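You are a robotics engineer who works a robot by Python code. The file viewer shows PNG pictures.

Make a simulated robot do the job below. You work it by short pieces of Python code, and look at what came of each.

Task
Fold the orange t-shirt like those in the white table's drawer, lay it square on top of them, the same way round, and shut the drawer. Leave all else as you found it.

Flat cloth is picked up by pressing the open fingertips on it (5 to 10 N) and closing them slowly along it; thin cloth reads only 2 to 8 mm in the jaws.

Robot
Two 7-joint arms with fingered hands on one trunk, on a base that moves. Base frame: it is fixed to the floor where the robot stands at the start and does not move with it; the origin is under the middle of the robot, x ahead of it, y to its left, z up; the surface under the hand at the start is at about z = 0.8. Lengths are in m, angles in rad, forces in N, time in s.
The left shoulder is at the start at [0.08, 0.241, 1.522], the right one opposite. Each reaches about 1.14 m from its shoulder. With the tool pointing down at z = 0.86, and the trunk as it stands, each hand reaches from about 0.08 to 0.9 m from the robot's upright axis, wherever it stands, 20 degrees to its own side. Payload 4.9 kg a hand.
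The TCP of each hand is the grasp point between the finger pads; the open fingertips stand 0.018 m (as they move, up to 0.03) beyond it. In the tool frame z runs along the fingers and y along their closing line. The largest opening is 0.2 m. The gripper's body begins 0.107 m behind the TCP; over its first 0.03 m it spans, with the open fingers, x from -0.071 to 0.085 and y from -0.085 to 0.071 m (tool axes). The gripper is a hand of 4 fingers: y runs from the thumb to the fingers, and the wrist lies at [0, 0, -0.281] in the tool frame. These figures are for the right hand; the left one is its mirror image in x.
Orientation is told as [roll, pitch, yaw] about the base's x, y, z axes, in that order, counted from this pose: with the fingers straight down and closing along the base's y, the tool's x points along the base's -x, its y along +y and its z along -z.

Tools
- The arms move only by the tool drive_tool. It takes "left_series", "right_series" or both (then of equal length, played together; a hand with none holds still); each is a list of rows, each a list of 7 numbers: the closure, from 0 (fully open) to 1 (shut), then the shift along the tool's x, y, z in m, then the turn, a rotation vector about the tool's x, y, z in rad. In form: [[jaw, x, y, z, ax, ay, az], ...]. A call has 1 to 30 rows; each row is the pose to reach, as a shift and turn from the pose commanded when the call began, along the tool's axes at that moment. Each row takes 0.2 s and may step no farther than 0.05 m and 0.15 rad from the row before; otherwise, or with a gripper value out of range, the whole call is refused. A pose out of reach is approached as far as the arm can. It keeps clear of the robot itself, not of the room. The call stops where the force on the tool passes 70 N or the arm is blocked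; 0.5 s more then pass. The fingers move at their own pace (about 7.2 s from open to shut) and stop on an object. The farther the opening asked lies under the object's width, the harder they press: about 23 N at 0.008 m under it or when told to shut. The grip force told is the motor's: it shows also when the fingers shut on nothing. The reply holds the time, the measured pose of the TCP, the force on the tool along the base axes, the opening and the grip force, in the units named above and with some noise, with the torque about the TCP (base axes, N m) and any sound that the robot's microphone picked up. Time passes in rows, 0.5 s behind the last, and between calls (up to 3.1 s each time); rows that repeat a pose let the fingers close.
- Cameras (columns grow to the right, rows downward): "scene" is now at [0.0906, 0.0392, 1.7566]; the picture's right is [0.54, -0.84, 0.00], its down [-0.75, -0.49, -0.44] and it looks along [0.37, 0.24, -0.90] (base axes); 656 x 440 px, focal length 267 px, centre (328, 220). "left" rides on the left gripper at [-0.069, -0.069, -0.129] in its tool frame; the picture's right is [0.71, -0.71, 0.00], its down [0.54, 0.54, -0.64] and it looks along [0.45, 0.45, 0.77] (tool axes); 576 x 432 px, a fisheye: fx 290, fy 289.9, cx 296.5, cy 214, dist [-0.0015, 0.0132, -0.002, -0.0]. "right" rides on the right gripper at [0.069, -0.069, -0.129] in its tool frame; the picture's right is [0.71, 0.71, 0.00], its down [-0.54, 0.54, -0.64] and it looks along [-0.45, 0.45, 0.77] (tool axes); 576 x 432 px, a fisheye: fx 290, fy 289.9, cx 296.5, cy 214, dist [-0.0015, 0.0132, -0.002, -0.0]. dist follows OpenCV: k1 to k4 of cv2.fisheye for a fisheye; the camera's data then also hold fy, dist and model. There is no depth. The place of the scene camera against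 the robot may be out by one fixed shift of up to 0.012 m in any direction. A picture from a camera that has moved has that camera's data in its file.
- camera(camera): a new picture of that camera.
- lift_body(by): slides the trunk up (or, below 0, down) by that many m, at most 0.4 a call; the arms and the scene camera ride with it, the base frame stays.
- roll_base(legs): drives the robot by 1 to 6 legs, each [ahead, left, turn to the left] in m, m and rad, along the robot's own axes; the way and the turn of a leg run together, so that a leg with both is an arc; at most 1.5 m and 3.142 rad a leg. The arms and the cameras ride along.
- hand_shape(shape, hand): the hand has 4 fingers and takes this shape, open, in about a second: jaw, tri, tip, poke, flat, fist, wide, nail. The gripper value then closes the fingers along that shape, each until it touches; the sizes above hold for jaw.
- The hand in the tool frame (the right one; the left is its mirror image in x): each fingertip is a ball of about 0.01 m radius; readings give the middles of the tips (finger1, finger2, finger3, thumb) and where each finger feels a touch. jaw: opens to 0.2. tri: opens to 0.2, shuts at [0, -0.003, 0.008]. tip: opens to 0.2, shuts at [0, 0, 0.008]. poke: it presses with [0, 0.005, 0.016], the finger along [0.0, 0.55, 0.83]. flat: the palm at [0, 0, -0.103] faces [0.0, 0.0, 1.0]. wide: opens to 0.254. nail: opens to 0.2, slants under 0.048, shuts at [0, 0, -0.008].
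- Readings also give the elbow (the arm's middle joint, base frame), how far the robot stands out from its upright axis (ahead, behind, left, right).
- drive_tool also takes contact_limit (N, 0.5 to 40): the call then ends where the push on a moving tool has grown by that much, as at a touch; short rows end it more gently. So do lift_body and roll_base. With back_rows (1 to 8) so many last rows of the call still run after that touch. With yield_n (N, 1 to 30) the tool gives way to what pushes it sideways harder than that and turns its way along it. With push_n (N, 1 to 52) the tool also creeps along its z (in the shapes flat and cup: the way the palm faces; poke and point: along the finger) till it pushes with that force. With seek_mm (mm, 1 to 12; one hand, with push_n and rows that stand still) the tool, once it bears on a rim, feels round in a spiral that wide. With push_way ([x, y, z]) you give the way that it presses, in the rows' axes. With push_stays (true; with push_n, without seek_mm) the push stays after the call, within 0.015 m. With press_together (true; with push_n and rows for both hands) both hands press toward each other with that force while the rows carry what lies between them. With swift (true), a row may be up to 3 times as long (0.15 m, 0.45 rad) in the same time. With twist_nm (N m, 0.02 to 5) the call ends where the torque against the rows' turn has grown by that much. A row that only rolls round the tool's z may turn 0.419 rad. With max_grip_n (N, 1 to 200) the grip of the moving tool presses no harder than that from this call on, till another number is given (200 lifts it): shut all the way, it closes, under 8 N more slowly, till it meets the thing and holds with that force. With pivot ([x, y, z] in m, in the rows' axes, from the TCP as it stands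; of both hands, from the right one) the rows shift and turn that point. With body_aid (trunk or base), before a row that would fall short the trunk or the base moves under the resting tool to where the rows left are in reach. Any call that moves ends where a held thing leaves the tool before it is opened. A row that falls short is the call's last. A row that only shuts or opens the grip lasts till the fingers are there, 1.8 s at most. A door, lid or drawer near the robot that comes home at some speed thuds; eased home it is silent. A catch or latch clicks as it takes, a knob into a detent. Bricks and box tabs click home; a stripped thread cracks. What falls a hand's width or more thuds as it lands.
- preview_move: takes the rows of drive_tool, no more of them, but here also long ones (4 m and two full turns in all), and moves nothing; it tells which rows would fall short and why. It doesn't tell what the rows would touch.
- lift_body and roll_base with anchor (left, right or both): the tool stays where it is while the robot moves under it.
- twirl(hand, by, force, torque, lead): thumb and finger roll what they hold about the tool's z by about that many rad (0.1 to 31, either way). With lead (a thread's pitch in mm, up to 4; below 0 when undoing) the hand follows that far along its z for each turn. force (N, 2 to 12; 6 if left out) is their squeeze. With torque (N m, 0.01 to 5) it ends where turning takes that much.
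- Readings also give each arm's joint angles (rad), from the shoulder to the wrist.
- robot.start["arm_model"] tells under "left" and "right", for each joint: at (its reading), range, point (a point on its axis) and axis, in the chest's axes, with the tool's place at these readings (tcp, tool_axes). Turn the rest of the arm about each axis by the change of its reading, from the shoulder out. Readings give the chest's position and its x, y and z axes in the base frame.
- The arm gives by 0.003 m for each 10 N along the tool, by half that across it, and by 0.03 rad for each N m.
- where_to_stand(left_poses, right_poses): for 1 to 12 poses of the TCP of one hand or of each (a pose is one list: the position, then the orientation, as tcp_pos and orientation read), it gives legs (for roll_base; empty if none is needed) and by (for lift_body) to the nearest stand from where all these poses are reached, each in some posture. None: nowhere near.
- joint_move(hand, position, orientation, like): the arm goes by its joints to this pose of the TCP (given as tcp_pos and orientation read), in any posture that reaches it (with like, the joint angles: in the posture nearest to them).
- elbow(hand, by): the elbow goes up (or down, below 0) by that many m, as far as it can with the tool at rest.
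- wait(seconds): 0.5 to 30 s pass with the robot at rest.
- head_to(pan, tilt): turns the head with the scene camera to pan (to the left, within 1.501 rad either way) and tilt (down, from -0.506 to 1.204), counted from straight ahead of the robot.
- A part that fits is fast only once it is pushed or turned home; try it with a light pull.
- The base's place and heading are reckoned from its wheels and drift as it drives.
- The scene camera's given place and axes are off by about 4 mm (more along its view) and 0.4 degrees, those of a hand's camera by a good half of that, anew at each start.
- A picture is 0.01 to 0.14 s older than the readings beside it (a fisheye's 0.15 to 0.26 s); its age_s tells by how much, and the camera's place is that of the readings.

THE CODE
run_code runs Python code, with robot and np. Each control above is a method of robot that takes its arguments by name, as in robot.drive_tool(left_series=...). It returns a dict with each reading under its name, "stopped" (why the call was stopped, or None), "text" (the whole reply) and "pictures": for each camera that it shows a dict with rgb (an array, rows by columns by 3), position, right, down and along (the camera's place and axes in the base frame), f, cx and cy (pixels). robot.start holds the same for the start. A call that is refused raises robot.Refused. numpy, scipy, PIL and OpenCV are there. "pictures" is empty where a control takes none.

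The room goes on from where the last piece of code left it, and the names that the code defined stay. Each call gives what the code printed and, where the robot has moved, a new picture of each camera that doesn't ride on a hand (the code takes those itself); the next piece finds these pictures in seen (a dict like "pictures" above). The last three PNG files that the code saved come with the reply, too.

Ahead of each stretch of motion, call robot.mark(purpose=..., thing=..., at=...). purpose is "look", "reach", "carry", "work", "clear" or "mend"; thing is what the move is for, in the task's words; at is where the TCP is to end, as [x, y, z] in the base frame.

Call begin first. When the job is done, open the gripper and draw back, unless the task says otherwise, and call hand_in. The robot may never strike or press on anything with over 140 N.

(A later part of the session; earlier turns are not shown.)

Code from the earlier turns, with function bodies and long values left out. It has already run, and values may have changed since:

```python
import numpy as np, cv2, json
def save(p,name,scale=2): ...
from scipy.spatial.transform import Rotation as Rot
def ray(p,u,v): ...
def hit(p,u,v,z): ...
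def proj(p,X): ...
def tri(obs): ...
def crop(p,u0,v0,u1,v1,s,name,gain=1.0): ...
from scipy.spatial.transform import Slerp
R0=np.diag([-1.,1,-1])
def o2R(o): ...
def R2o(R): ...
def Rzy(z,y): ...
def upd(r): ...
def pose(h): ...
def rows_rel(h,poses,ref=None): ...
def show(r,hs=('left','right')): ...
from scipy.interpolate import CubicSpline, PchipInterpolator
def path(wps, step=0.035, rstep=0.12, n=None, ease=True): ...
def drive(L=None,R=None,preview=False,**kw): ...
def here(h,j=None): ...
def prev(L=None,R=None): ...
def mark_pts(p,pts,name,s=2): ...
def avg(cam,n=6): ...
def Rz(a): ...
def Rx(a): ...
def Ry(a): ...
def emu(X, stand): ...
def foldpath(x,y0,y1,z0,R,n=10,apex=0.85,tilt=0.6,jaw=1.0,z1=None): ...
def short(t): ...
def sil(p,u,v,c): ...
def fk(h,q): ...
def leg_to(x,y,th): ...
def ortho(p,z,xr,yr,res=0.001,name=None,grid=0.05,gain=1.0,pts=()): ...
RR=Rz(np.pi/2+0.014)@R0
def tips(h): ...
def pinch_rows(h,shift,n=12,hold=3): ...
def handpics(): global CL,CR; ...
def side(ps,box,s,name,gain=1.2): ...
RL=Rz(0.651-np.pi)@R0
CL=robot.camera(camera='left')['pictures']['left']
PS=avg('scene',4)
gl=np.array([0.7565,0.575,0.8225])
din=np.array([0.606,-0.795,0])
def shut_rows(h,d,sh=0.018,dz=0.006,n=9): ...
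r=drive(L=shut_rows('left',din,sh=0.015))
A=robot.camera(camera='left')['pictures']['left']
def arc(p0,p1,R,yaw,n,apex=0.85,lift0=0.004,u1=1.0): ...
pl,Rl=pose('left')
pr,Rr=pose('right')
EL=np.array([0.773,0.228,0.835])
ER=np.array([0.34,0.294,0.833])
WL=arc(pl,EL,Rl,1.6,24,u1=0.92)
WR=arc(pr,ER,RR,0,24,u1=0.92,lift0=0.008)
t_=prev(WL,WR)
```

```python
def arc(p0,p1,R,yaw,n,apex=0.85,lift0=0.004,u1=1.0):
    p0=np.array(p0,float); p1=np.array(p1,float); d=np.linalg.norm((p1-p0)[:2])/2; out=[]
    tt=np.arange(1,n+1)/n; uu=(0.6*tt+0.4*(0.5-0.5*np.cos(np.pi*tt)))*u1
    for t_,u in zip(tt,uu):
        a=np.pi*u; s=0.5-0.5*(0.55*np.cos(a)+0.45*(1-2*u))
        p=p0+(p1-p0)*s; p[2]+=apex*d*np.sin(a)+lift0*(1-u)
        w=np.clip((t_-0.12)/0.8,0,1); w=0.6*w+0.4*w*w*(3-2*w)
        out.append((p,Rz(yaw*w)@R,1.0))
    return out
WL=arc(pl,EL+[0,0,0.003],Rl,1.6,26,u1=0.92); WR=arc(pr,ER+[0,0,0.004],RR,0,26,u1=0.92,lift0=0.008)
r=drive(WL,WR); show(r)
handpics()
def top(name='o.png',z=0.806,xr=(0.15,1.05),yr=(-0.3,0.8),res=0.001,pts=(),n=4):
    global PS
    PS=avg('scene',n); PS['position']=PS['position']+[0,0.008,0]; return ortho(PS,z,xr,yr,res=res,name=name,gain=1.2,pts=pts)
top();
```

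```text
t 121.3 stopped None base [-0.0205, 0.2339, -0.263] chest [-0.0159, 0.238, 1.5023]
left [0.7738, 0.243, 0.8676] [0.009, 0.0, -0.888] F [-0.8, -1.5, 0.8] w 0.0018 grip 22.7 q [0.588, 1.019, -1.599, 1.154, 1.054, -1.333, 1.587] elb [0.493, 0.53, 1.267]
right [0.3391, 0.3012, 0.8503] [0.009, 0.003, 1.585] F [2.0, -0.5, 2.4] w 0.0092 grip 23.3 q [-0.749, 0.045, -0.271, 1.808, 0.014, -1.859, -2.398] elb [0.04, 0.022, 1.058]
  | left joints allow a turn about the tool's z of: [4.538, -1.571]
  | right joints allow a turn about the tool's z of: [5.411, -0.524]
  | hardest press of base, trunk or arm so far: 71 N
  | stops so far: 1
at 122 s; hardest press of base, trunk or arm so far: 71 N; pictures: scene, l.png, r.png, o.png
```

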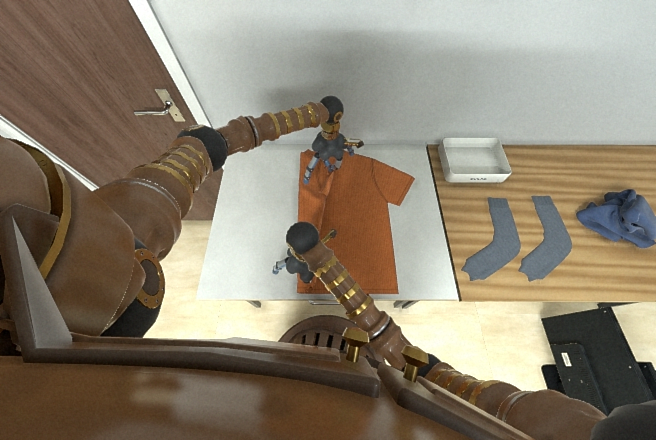

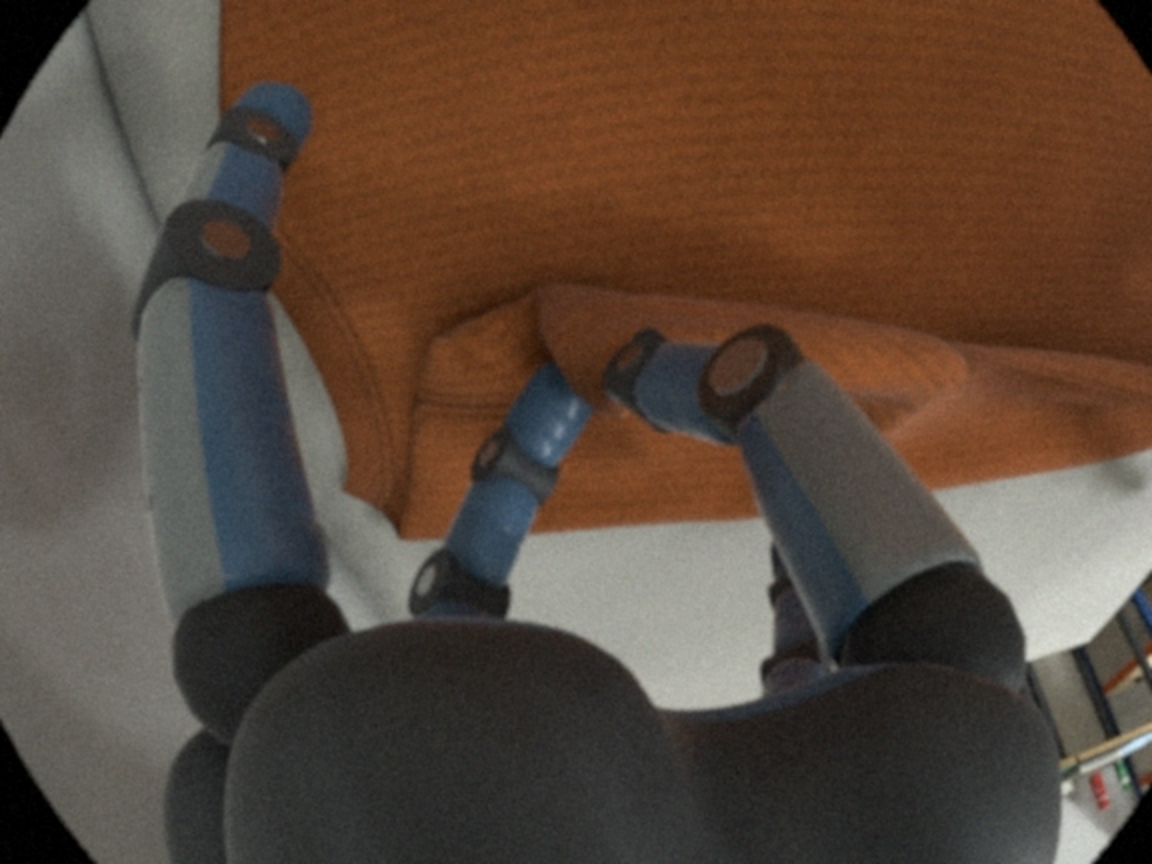

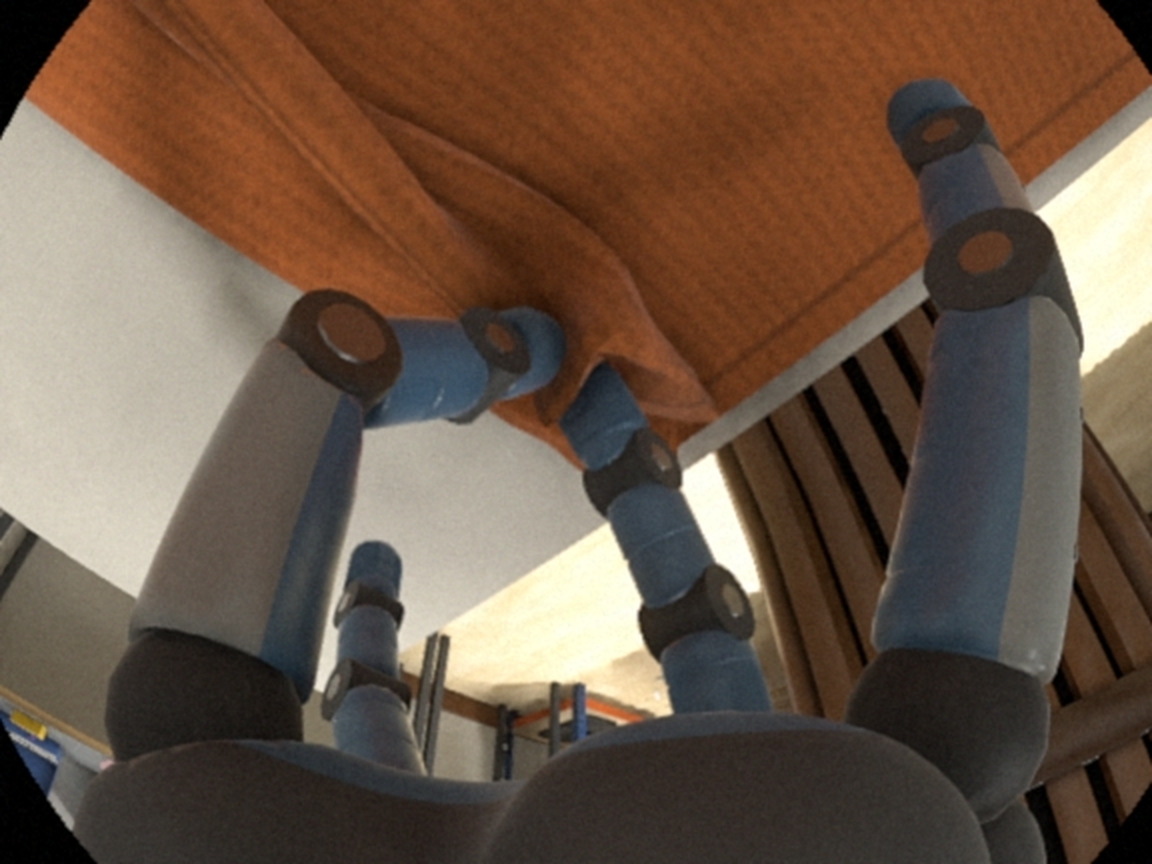

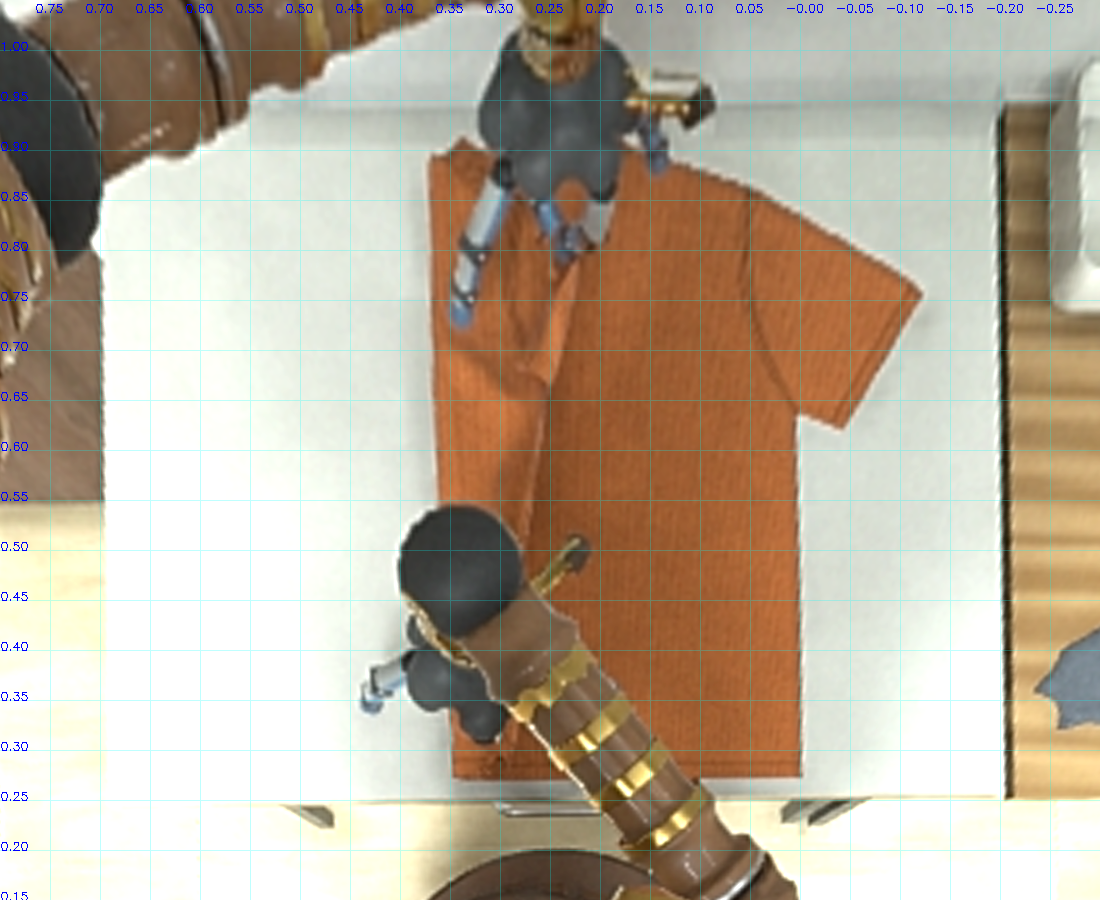

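```python
robot.mark(purpose="mend",thing="orange t-shirt (set the left fold line farther out)",at=[0.772,0.32,0.92])
RL0=Rz(0.651-np.pi)@R0
WL=path([here('left'),(np.array([0.772,0.33,0.935]),Rz(0.75)@RL0,1),(np.array([0.77,0.425,0.955]),Rx(0.2)@RL0,1),(np.array([0.772,0.37,0.945]),Rx(0.5)@RL0,1),(np.array([0.772,0.325,0.92]),Rx(0.75)@RL0,1)],n=28)
WR=path([here('right'),(np.array([0.342,0.355,0.882]),RR,1),(np.array([0.343,0.42,0.89]),Rx(0.15)@RR,1),(np.array([0.343,0.39,0.892]),Rx(0.35)@RR,1),(np.array([0.343,0.362,0.887]),Rx(0.52)@RR,1)],n=28)
def sync(wl,wr,ns):
    # same timing for both hands: ns rows for each leg
    tt=np.r_[0,np.cumsum(ns)]; u=np.arange(1,tt[-1]+1); out=[]
    for w in (wl,wr):
        ps=np.array([q[0] for q in w],float)
        cs=PchipInterpolator(np.r_[-1,tt,tt[-1]+1],np.vstack([ps[:1],ps,ps[-1:]]))
        Rs=Slerp(tt,Rot.from_matrix([q[1] for q in w]))(u).as_matrix(); J=np.interp(u,tt,[q[2] for q in w])
        out.append(list(zip(cs(u),Rs,J)))
    return out
def steps(W,h):
    X=[here(h)]+W
    return round(max(np.linalg.norm(np.array(a[0])-b[0]) for a,b in zip(X,X[1:])),3),round(max(Rot.from_matrix(a[1].T@b[1]).magnitude() for a,b in zip(X,X[1:])),3)
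WL,WR=sync([here('left'),(np.array([0.772,0.33,0.935]),Rz(0.75)@RL0,1),(np.array([0.77,0.425,0.955]),Rx(0.2)@RL0,1),(np.array([0.772,0.37,0.945]),Rx(0.5)@RL0,1),(np.array([0.772,0.325,0.92]),Rx(0.75)@RL0,1)],
 [here('right'),(np.array([0.342,0.355,0.882]),RR,1),(np.array([0.343,0.42,0.89]),Rx(0.15)@RR,1),(np.array([0.343,0.39,0.892]),Rx(0.35)@RR,1),(np.array([0.343,0.362,0.887]),Rx(0.52)@RR,1)],[7,7,4,4])
print(steps(WL,'left'),steps(WR,'right'),prev(WL,WR))
```

```text
(np.float64(0.021), 0.122) (np.float64(0.012), 0.05) every row is in reach
left fingertips at the last pose, as now bent (base frame): [[0.679, 0.278, 0.868], [0.777, 0.322, 0.908], [0.864, 0.381, 0.963], [0.767, 0.335, 0.918]]
right fingertips at the last pose, as now bent (base frame): [[0.344, 0.264, 0.824], [0.341, 0.365, 0.882], [0.341, 0.465, 0.94], [0.362, 0.365, 0.882]]
at 122 s; hardest press of base, trunk or arm so far: 71 N; pictures: scene
```

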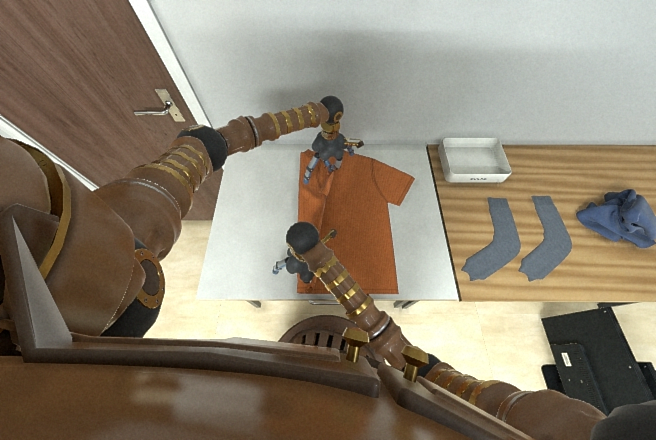

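```python
r=drive(WL,WR); show(r)
handpics(); top(xr=(0.2,1.0),yr=(-0.15,0.6),res=0.0008);
```

```text
t 126.9 stopped None base [-0.0205, 0.234, -0.263] chest [-0.016, 0.2378, 1.5011]
left [0.7725, 0.3252, 0.9202] [-0.637, 0.419, -2.632] F [1.7, -1.5, -0.2] w 0.0018 grip 22.5 q [0.26, 1.222, -1.955, 0.885, 1.129, -1.702, 0.131] elb [0.533, 0.408, 1.333]
right [0.3429, 0.3619, 0.8875] [-0.011, -0.518, 1.583] F [1.2, 0.3, -0.1] w 0.0092 grip 22.9 q [-0.679, -0.065, -0.182, 1.93, 0.408, -1.553, -2.503] elb [0.0, -0.004, 1.052]
  | left joints allow a turn about the tool's z of: [3.142, -2.967]
  | right joints allow a turn about the tool's z of: [5.411, -0.524]
  | hardest press of base, trunk or arm so far: 71 N
  | stops so far: 1
at 130 s; hardest press of base, trunk or arm so far: 71 N; pictures: scene, l.png, r.png, o.png
```

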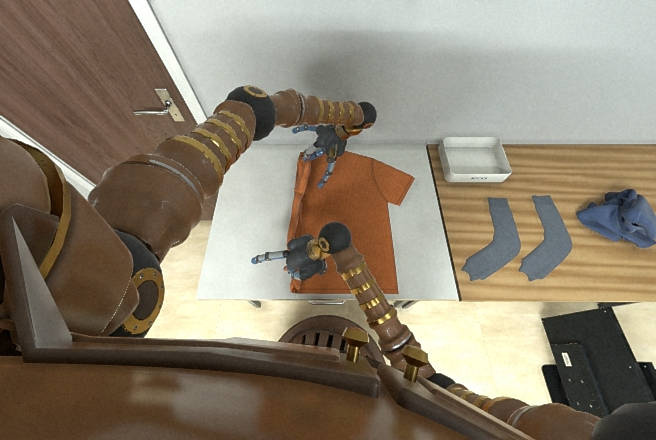

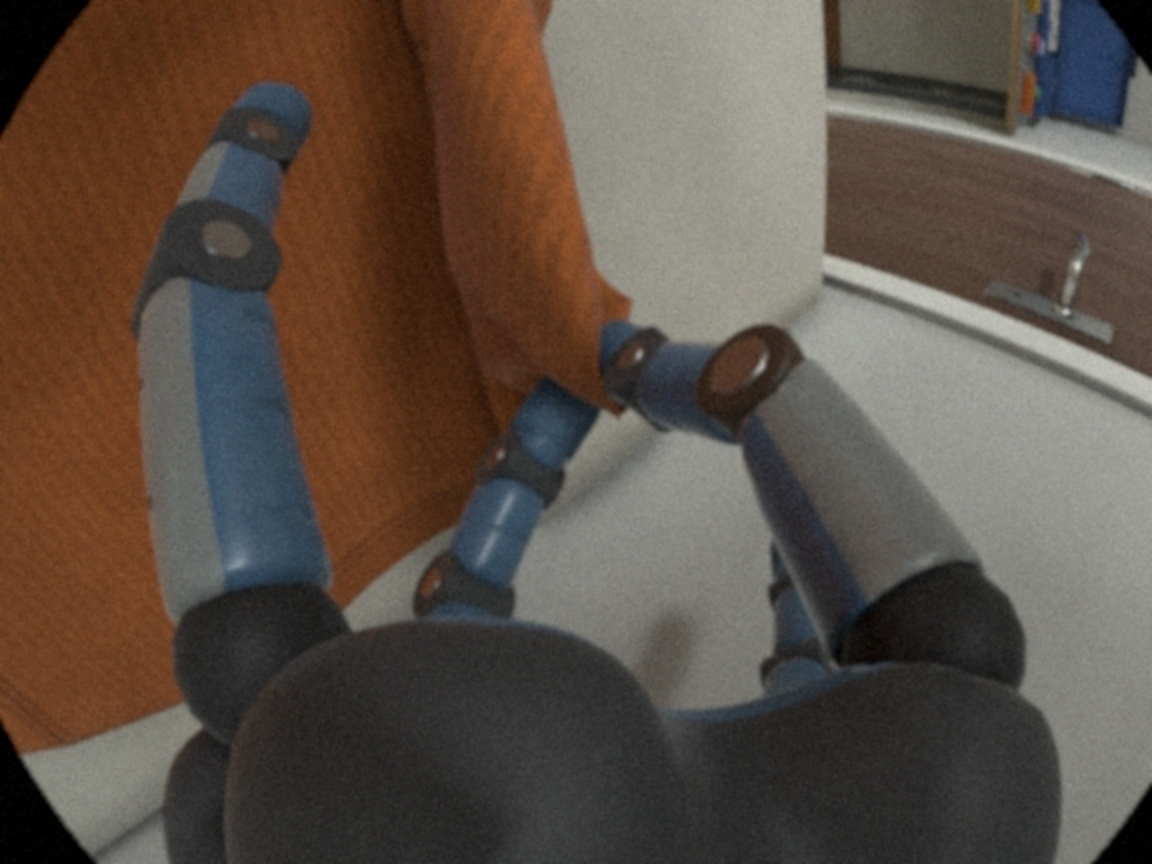

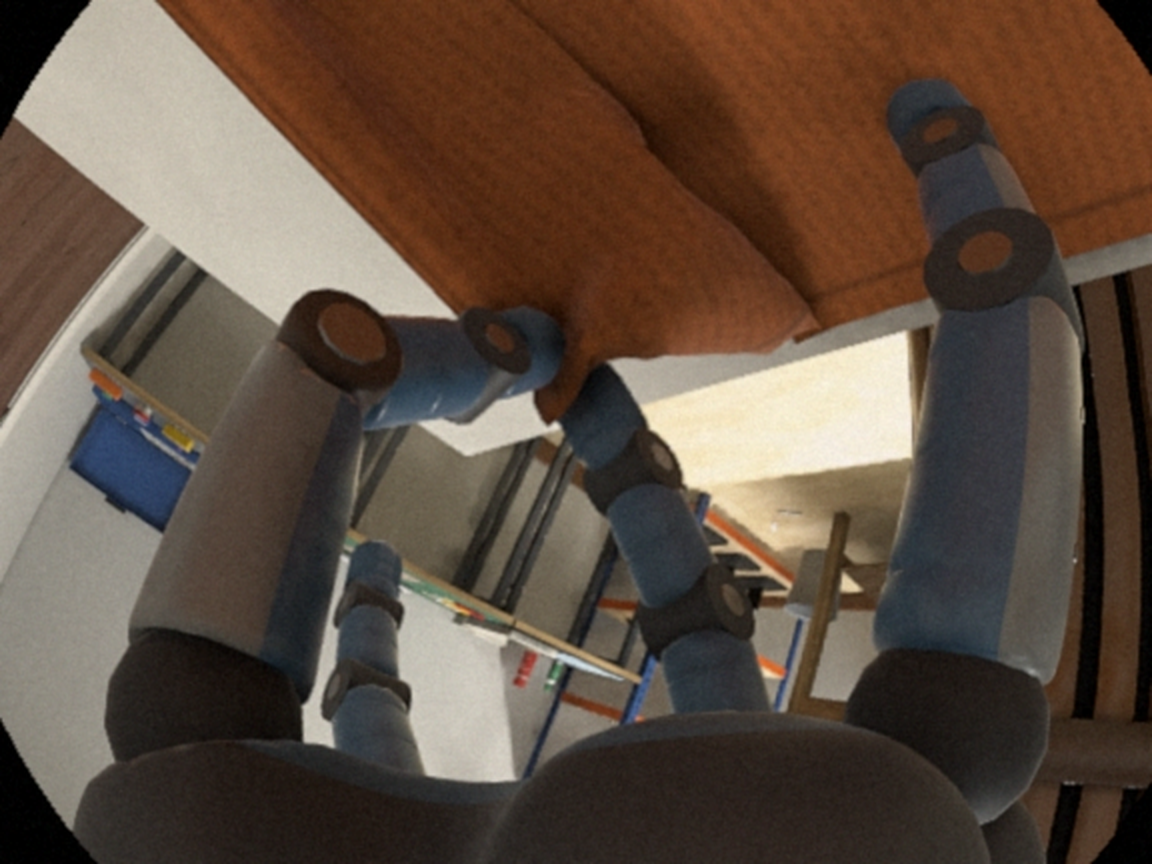

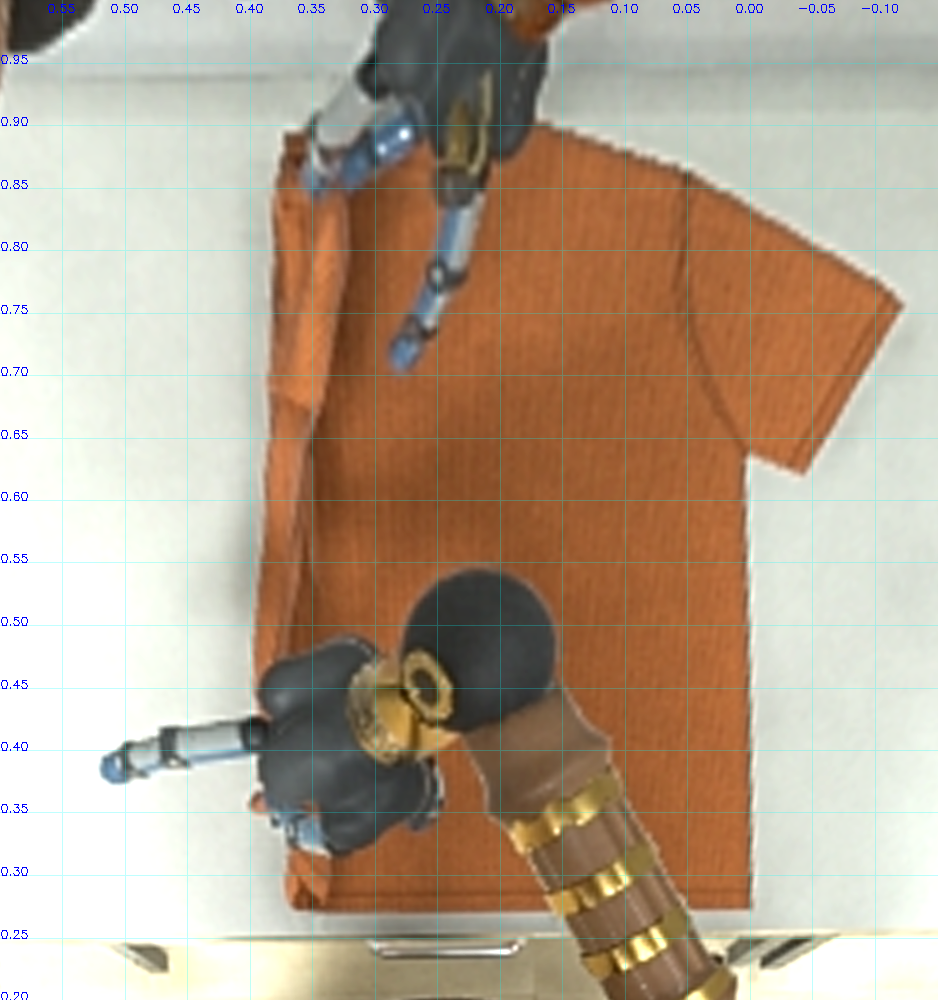

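```python
A_=lambda *a: np.array(a,float)
WL,WR=sync([here('left'),(A_(0.772,0.41,0.935),Rx(0.45)@RL0,1),(A_(0.77,0.50,0.905),Rx(0.2)@RL0,1),(A_(0.772,0.40,0.922),Rx(0.45)@RL0,1),(A_(0.778,0.29,0.897),Rx(0.75)@RL0,1)],
 [here('right'),(A_(0.343,0.385,0.885),Rx(0.45)@RR,1),(A_(0.343,0.405,0.878),Rx(0.4)@RR,1),(A_(0.343,0.375,0.88),Rx(0.45)@RR,1),(A_(0.338,0.33,0.884),Rx(0.52)@RR,1)],[5,5,5,6])
t_=prev(WL,WR); print(steps(WL,'left'),steps(WR,'right'),t_)
if t_.startswith('every'):
    r=drive(WL,WR); show(r)
    handpics(); top(xr=(0.2,1.0),yr=(-0.15,0.6),res=0.0008);
```

```text
(np.float64(0.027), 0.059) (np.float64(0.01), 0.014) every row is in reach
left fingertips at the last pose, as now bent (base frame): [[0.685, 0.243, 0.844], [0.784, 0.288, 0.885], [0.869, 0.345, 0.941], [0.772, 0.3, 0.895]]
right fingertips at the last pose, as now bent (base frame): [[0.34, 0.233, 0.82], [0.336, 0.332, 0.878], [0.335, 0.433, 0.937], [0.357, 0.334, 0.878]]
t 138.5 stopped None base [-0.0205, 0.2339, -0.263] chest [-0.0162, 0.2368, 1.5011]
left [0.7774, 0.2897, 0.897] [-0.637, 0.431, -2.632] F [0.8, -1.5, 0.0] w 0.0018 grip 23.4 q [0.11, 1.169, -1.929, 0.658, 1.134, -1.653, 0.075] elb [0.514, 0.347, 1.313]
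right [0.3379, 0.3295, 0.8836] [-0.007, -0.522, 1.588] F [-0.1, 0.7, 0.1] w 0.009 grip 23.3 q [-0.644, -0.112, -0.15, 1.967, 0.428, -1.576, -2.571] elb [-0.019, -0.014, 1.052]
  | left joints allow a turn about the tool's z of: [2.967, -2.967]
  | right joints allow a turn about the tool's z of: [5.585, -0.349]
  | hardest press of base, trunk or arm so far: 71 N
  | stops so far: 1
at 139 s; hardest press of base, trunk or arm so far: 71 N; pictures: scene, l.png, r.png, o.png
```

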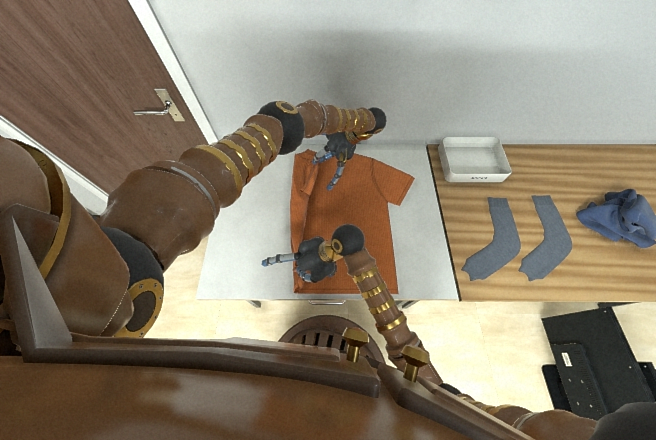

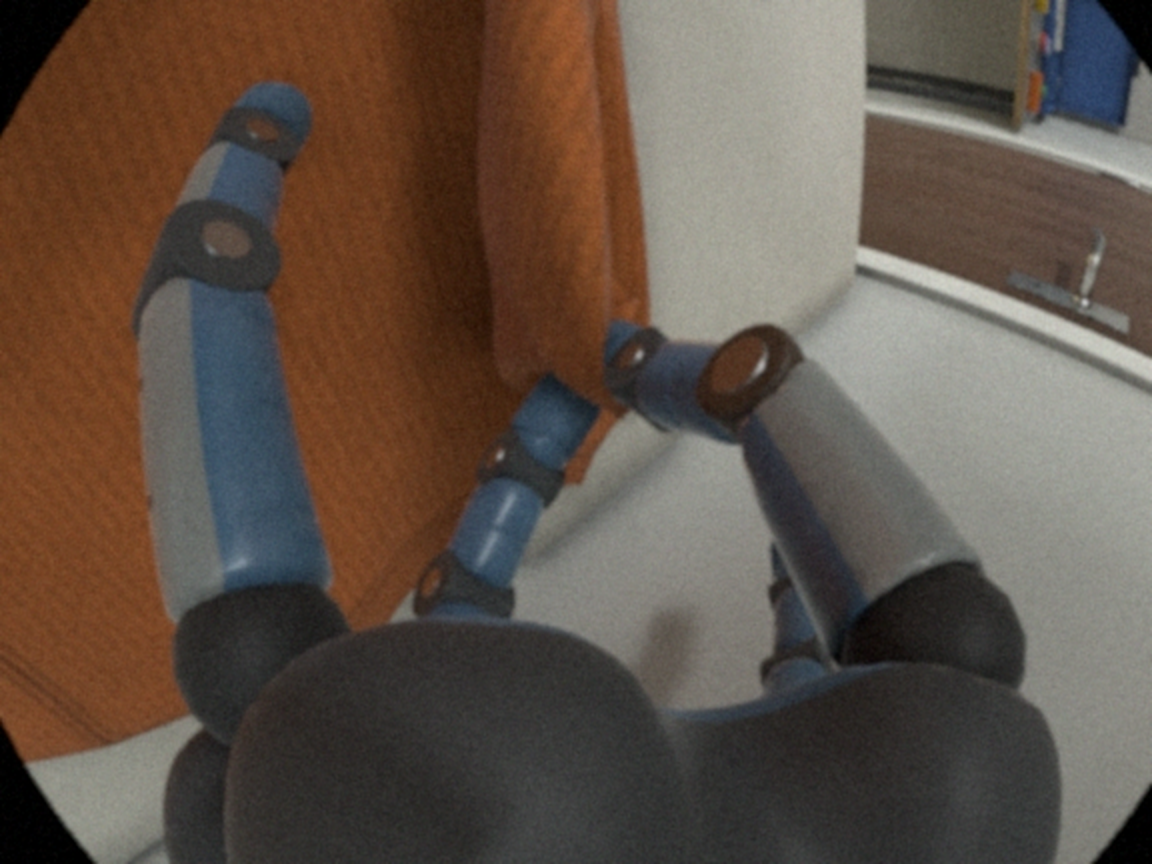

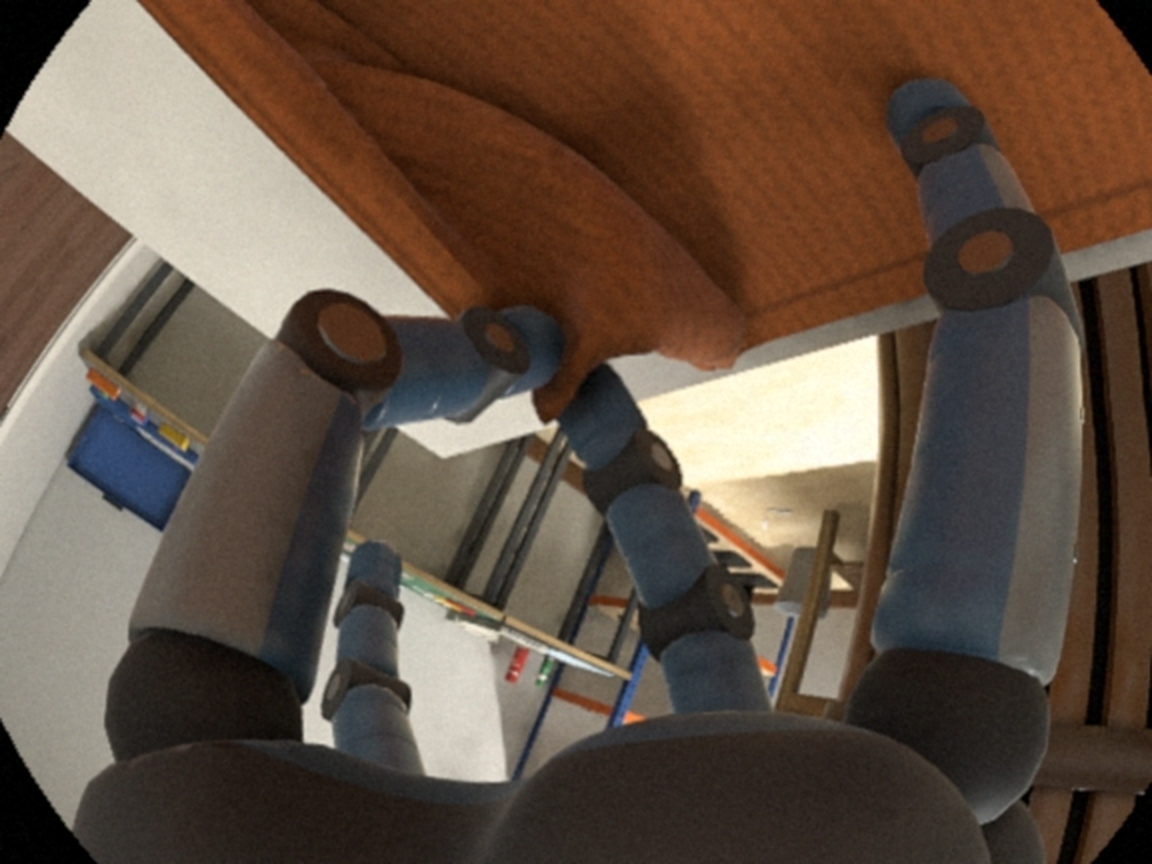

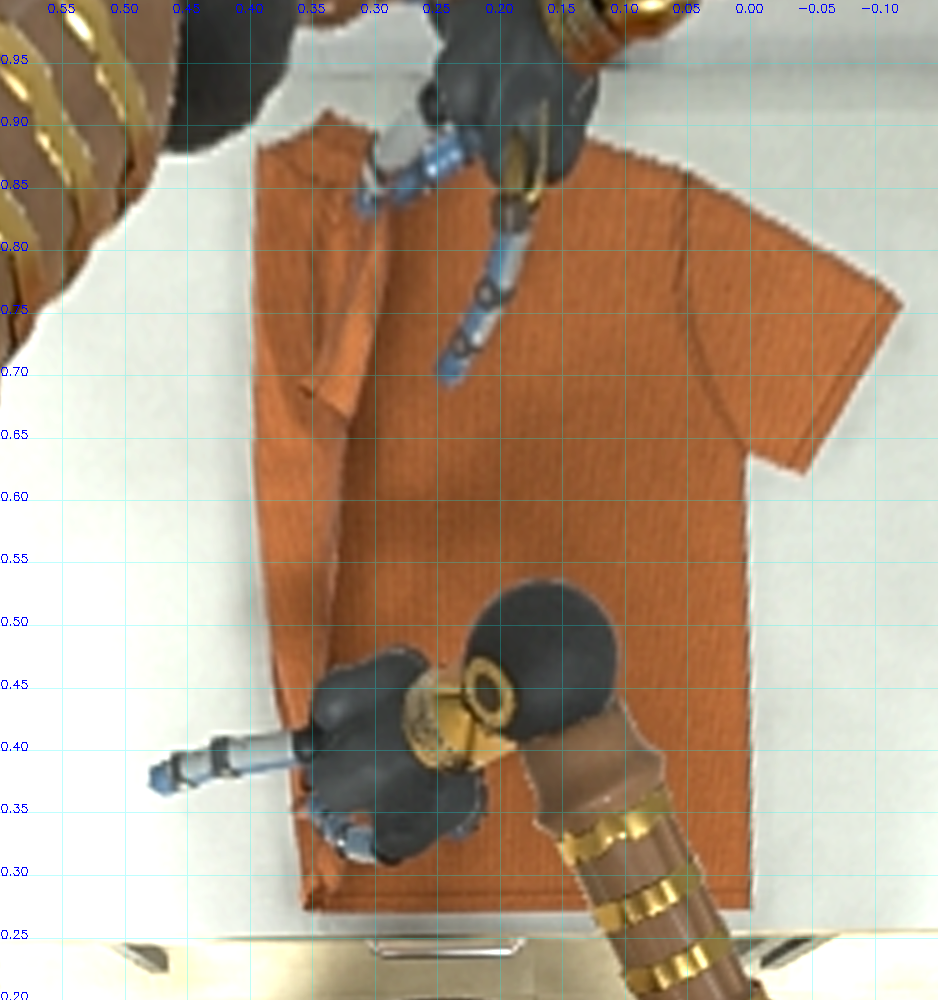

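```python
robot.mark(purpose="work",thing="orange t-shirt (lay the left sleeve down)",at=[0.78,0.258,0.876])
WL,WR=sync([here('left'),(A_(0.78,0.258,0.876),Rx(0.68)@RL0,1)],[here('right'),(A_(0.322,0.328,0.884),Rx(0.52)@RR,1)],[4])
t_=prev(WL,WR); print(steps(WL,'left'),steps(WR,'right'),t_)
if t_.startswith('every'):
    r=drive(WL,WR); show(r)
    top('o0.png',xr=(0.2,1.0),yr=(-0.15,0.6),res=0.0008)
    p,R=pose('left')
    WL=[(p,R,0.78)]*2+[(p+A_(0,-0.008,0.004)*i,R,0.78) for i in range(1,5)]
    t_=prev(L=WL); print(short(t_))
    r=drive(L=WL); show(r)
    CR=robot.camera(camera='right')['pictures']['right']; save(CR,'r.png'); top(xr=(0.2,1.0),yr=(-0.15,0.6),res=0.0008);
```

```text
(np.float64(0.013), 0.018) (np.float64(0.005), 0.001) every row is in reach
left fingertips at the last pose, as now bent (base frame): [[0.687, 0.208, 0.827], [0.787, 0.255, 0.864], [0.872, 0.317, 0.915], [0.775, 0.268, 0.874]]
right fingertips at the last pose, as now bent (base frame): [[0.324, 0.231, 0.82], [0.322, 0.33, 0.878], [0.32, 0.432, 0.937], [0.342, 0.332, 0.878]]
t 140.5 stopped None base [-0.0205, 0.2339, -0.263] chest [-0.0163, 0.2367, 1.5011]
left [0.7801, 0.2585, 0.8761] [-0.576, 0.389, -2.607] F [0.2, -2.0, -1.1] w 0.0018 grip 22.7 q [0.01, 1.134, -1.866, 0.482, 1.157, -1.574, -0.002] elb [0.496, 0.309, 1.301]
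right [0.3218, 0.3281, 0.8835] [-0.007, -0.522, 1.588] F [0.9, 0.0, 0.0] w 0.009 grip 23.1 q [-0.649, -0.145, -0.157, 1.998, 0.417, -1.569, -2.562] elb [-0.033, -0.019, 1.053]
  | left joints allow a turn about the tool's z of: [2.967, -2.967]
  | right joints allow a turn about the tool's z of: [5.585, -0.349]
  | hardest press of base, trunk or arm so far: 71 N
  | stops so far: 1
every row is in reach / left 
t 144.5 stopped None base [-0.0205, 0.2339, -0.263] chest [-0.0166, 0.2361, 1.5019]
left [0.7808, 0.2256, 0.8912] [-0.576, 0.387, -2.608] F [1.1, -1.1, -0.6] w 0.045 grip 0.0 q [-0.152, 1.136, -1.885, 0.246, 1.255, -1.552, -0.098] elb [0.468, 0.25, 1.302]
right [0.3215, 0.3278, 0.8835] [-0.007, -0.522, 1.588] F [1.2, 0.9, -1.9] w 0.009 grip 23.1 q [-0.649, -0.145, -0.157, 1.995, 0.419, -1.567, -2.562] elb [-0.033, -0.019, 1.054]
  | left joints allow a turn about the tool's z of: [2.967, -3.142]
  | hardest press of base, trunk or arm so far: 71 N
  | stops so far: 1
at 146 s; hardest press of base, trunk or arm so far: 71 N; pictures: scene, o0.png, r.png, o.png
```

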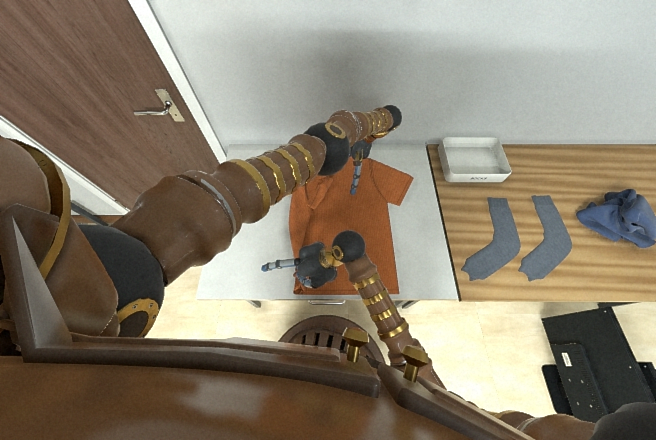

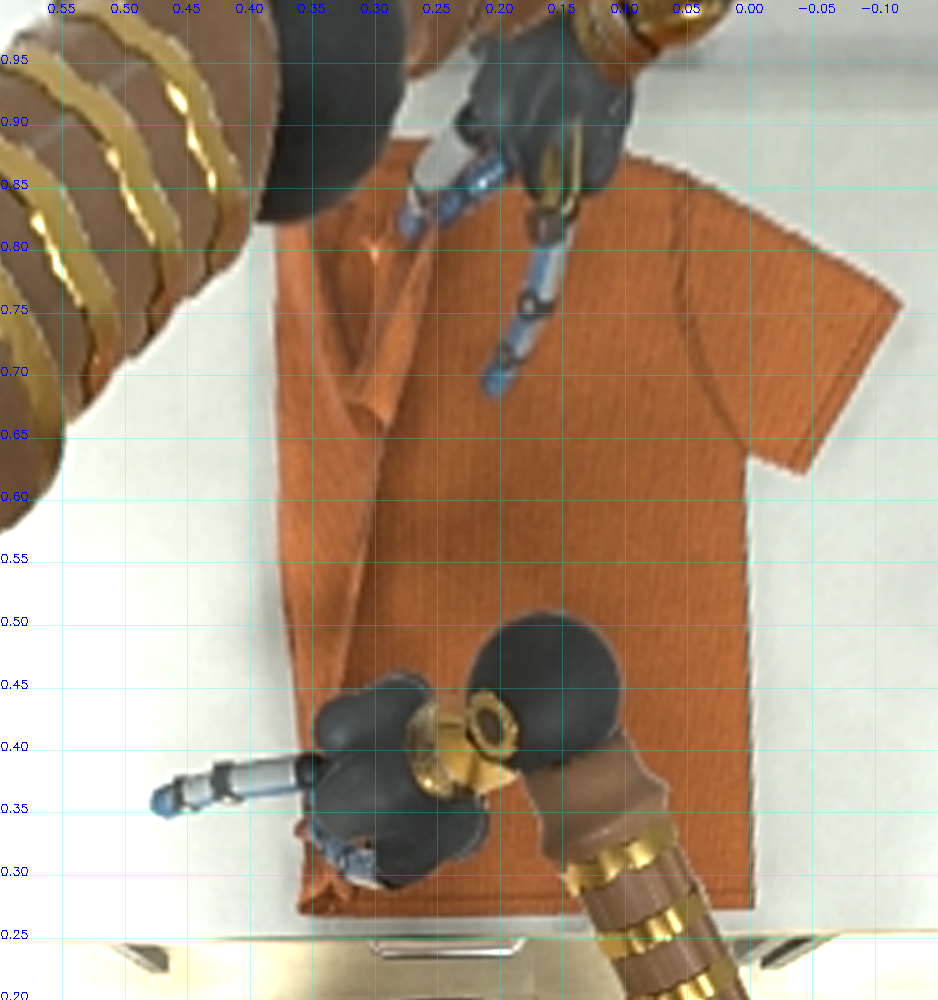

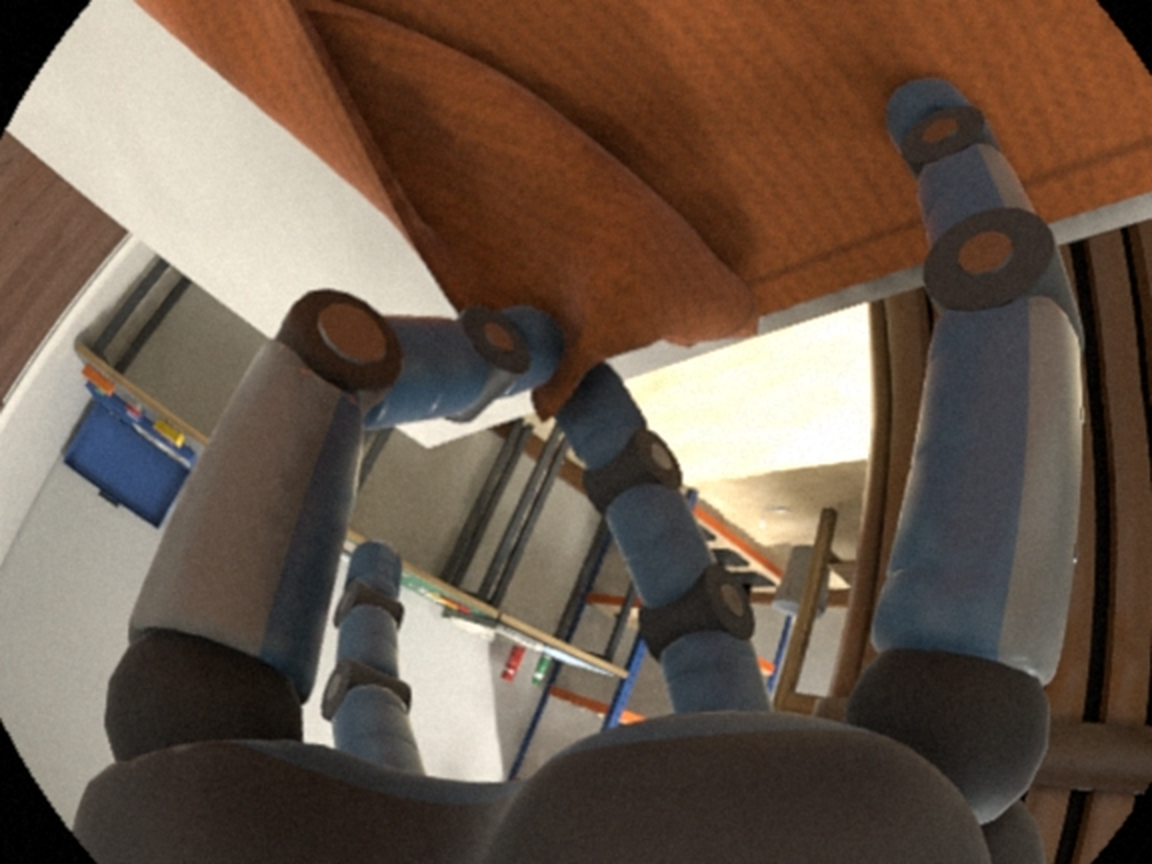

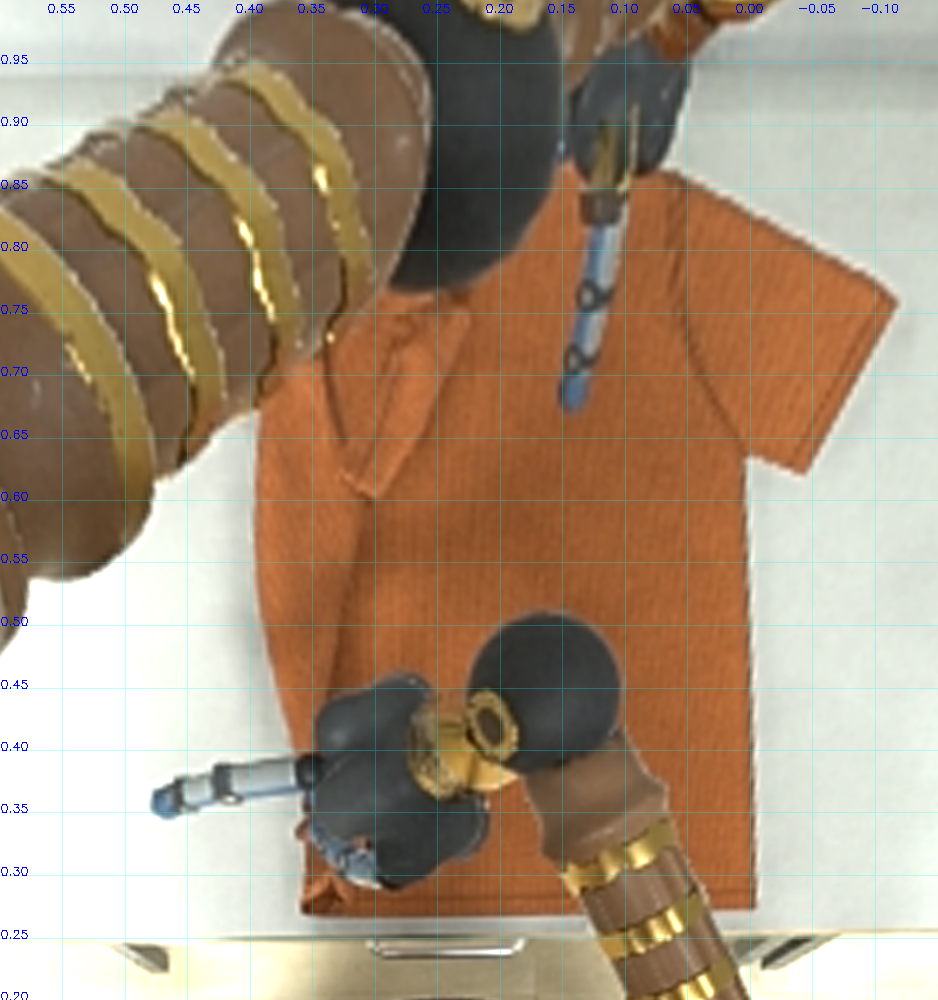

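```python
robot.mark(purpose="clear",thing="orange t-shirt (left side folded)",at=[0.42,0.1,0.91])
p,R=pose('right')
WR=[(p+A_(0.004,-0.004,0),R,0.78),(p+A_(0.008,-0.012,0),R,0.78),(p+A_(0.01,-0.024,0.002),R,0.76),(p+A_(0.012,-0.04,0.008),R,0.74)]
WR+=path([WR[-1],(A_(0.36,0.2,0.905),Rx(0.25)@RR,0.74),(A_(0.44,0.02,0.905),Rz(1.2)@R0,0.74)],n=14)
pl,Rl=pose('left')
WL=path([here('left',0.74),(A_(0.7,0.38,0.93),Rx(0.3)@Rz(-2.2)@R0,0.74),(A_(0.52,0.52,0.91),Rz(-1.75)@R0,0.74)],n=18)
t_=prev(WL,WR); print(steps(WL,'left'),steps(WR,'right'),short(t_))
if t_.startswith('every'):
    r=drive(WL,WR); show(r)
    top(xr=(0.2,1.0),yr=(-0.15,0.6),res=0.0008); handpics()
```

```text
(np.float64(0.027), 0.068) (np.float64(0.024), 0.071) every row is in reach / left 
t 151.1 stopped None base [-0.0205, 0.2339, -0.263] chest [-0.0175, 0.2395, 1.5012]
left [0.5185, 0.5208, 0.9107] [-0.004, -0.002, -1.752] F [1.2, -1.9, -1.7] w 0.0525 grip 0.1 q [1.548, 1.192, -2.117, 2.08, 0.958, -1.328, 0.801] elb [0.268, 0.83, 1.316]
right [0.4406, 0.0212, 0.9054] [-0.002, -0.002, 1.203] F [-1.3, 2.7, 1.9] w 0.0517 grip 0.0 q [-0.454, 0.026, 0.112, 1.969, 0.0, -1.99, -2.697] elb [0.044, -0.011, 1.055]
  | left joints allow a turn about the tool's z of: [4.189, -2.618]
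  | right joints allow a turn about the tool's z of: [5.585, -0.175]
  | hardest press of base, trunk or arm so far: 71 N
  | stops so far: 1
at 151 s; hardest press of base, trunk or arm so far: 71 N; pictures: scene, o.png, l.png, r.png
```

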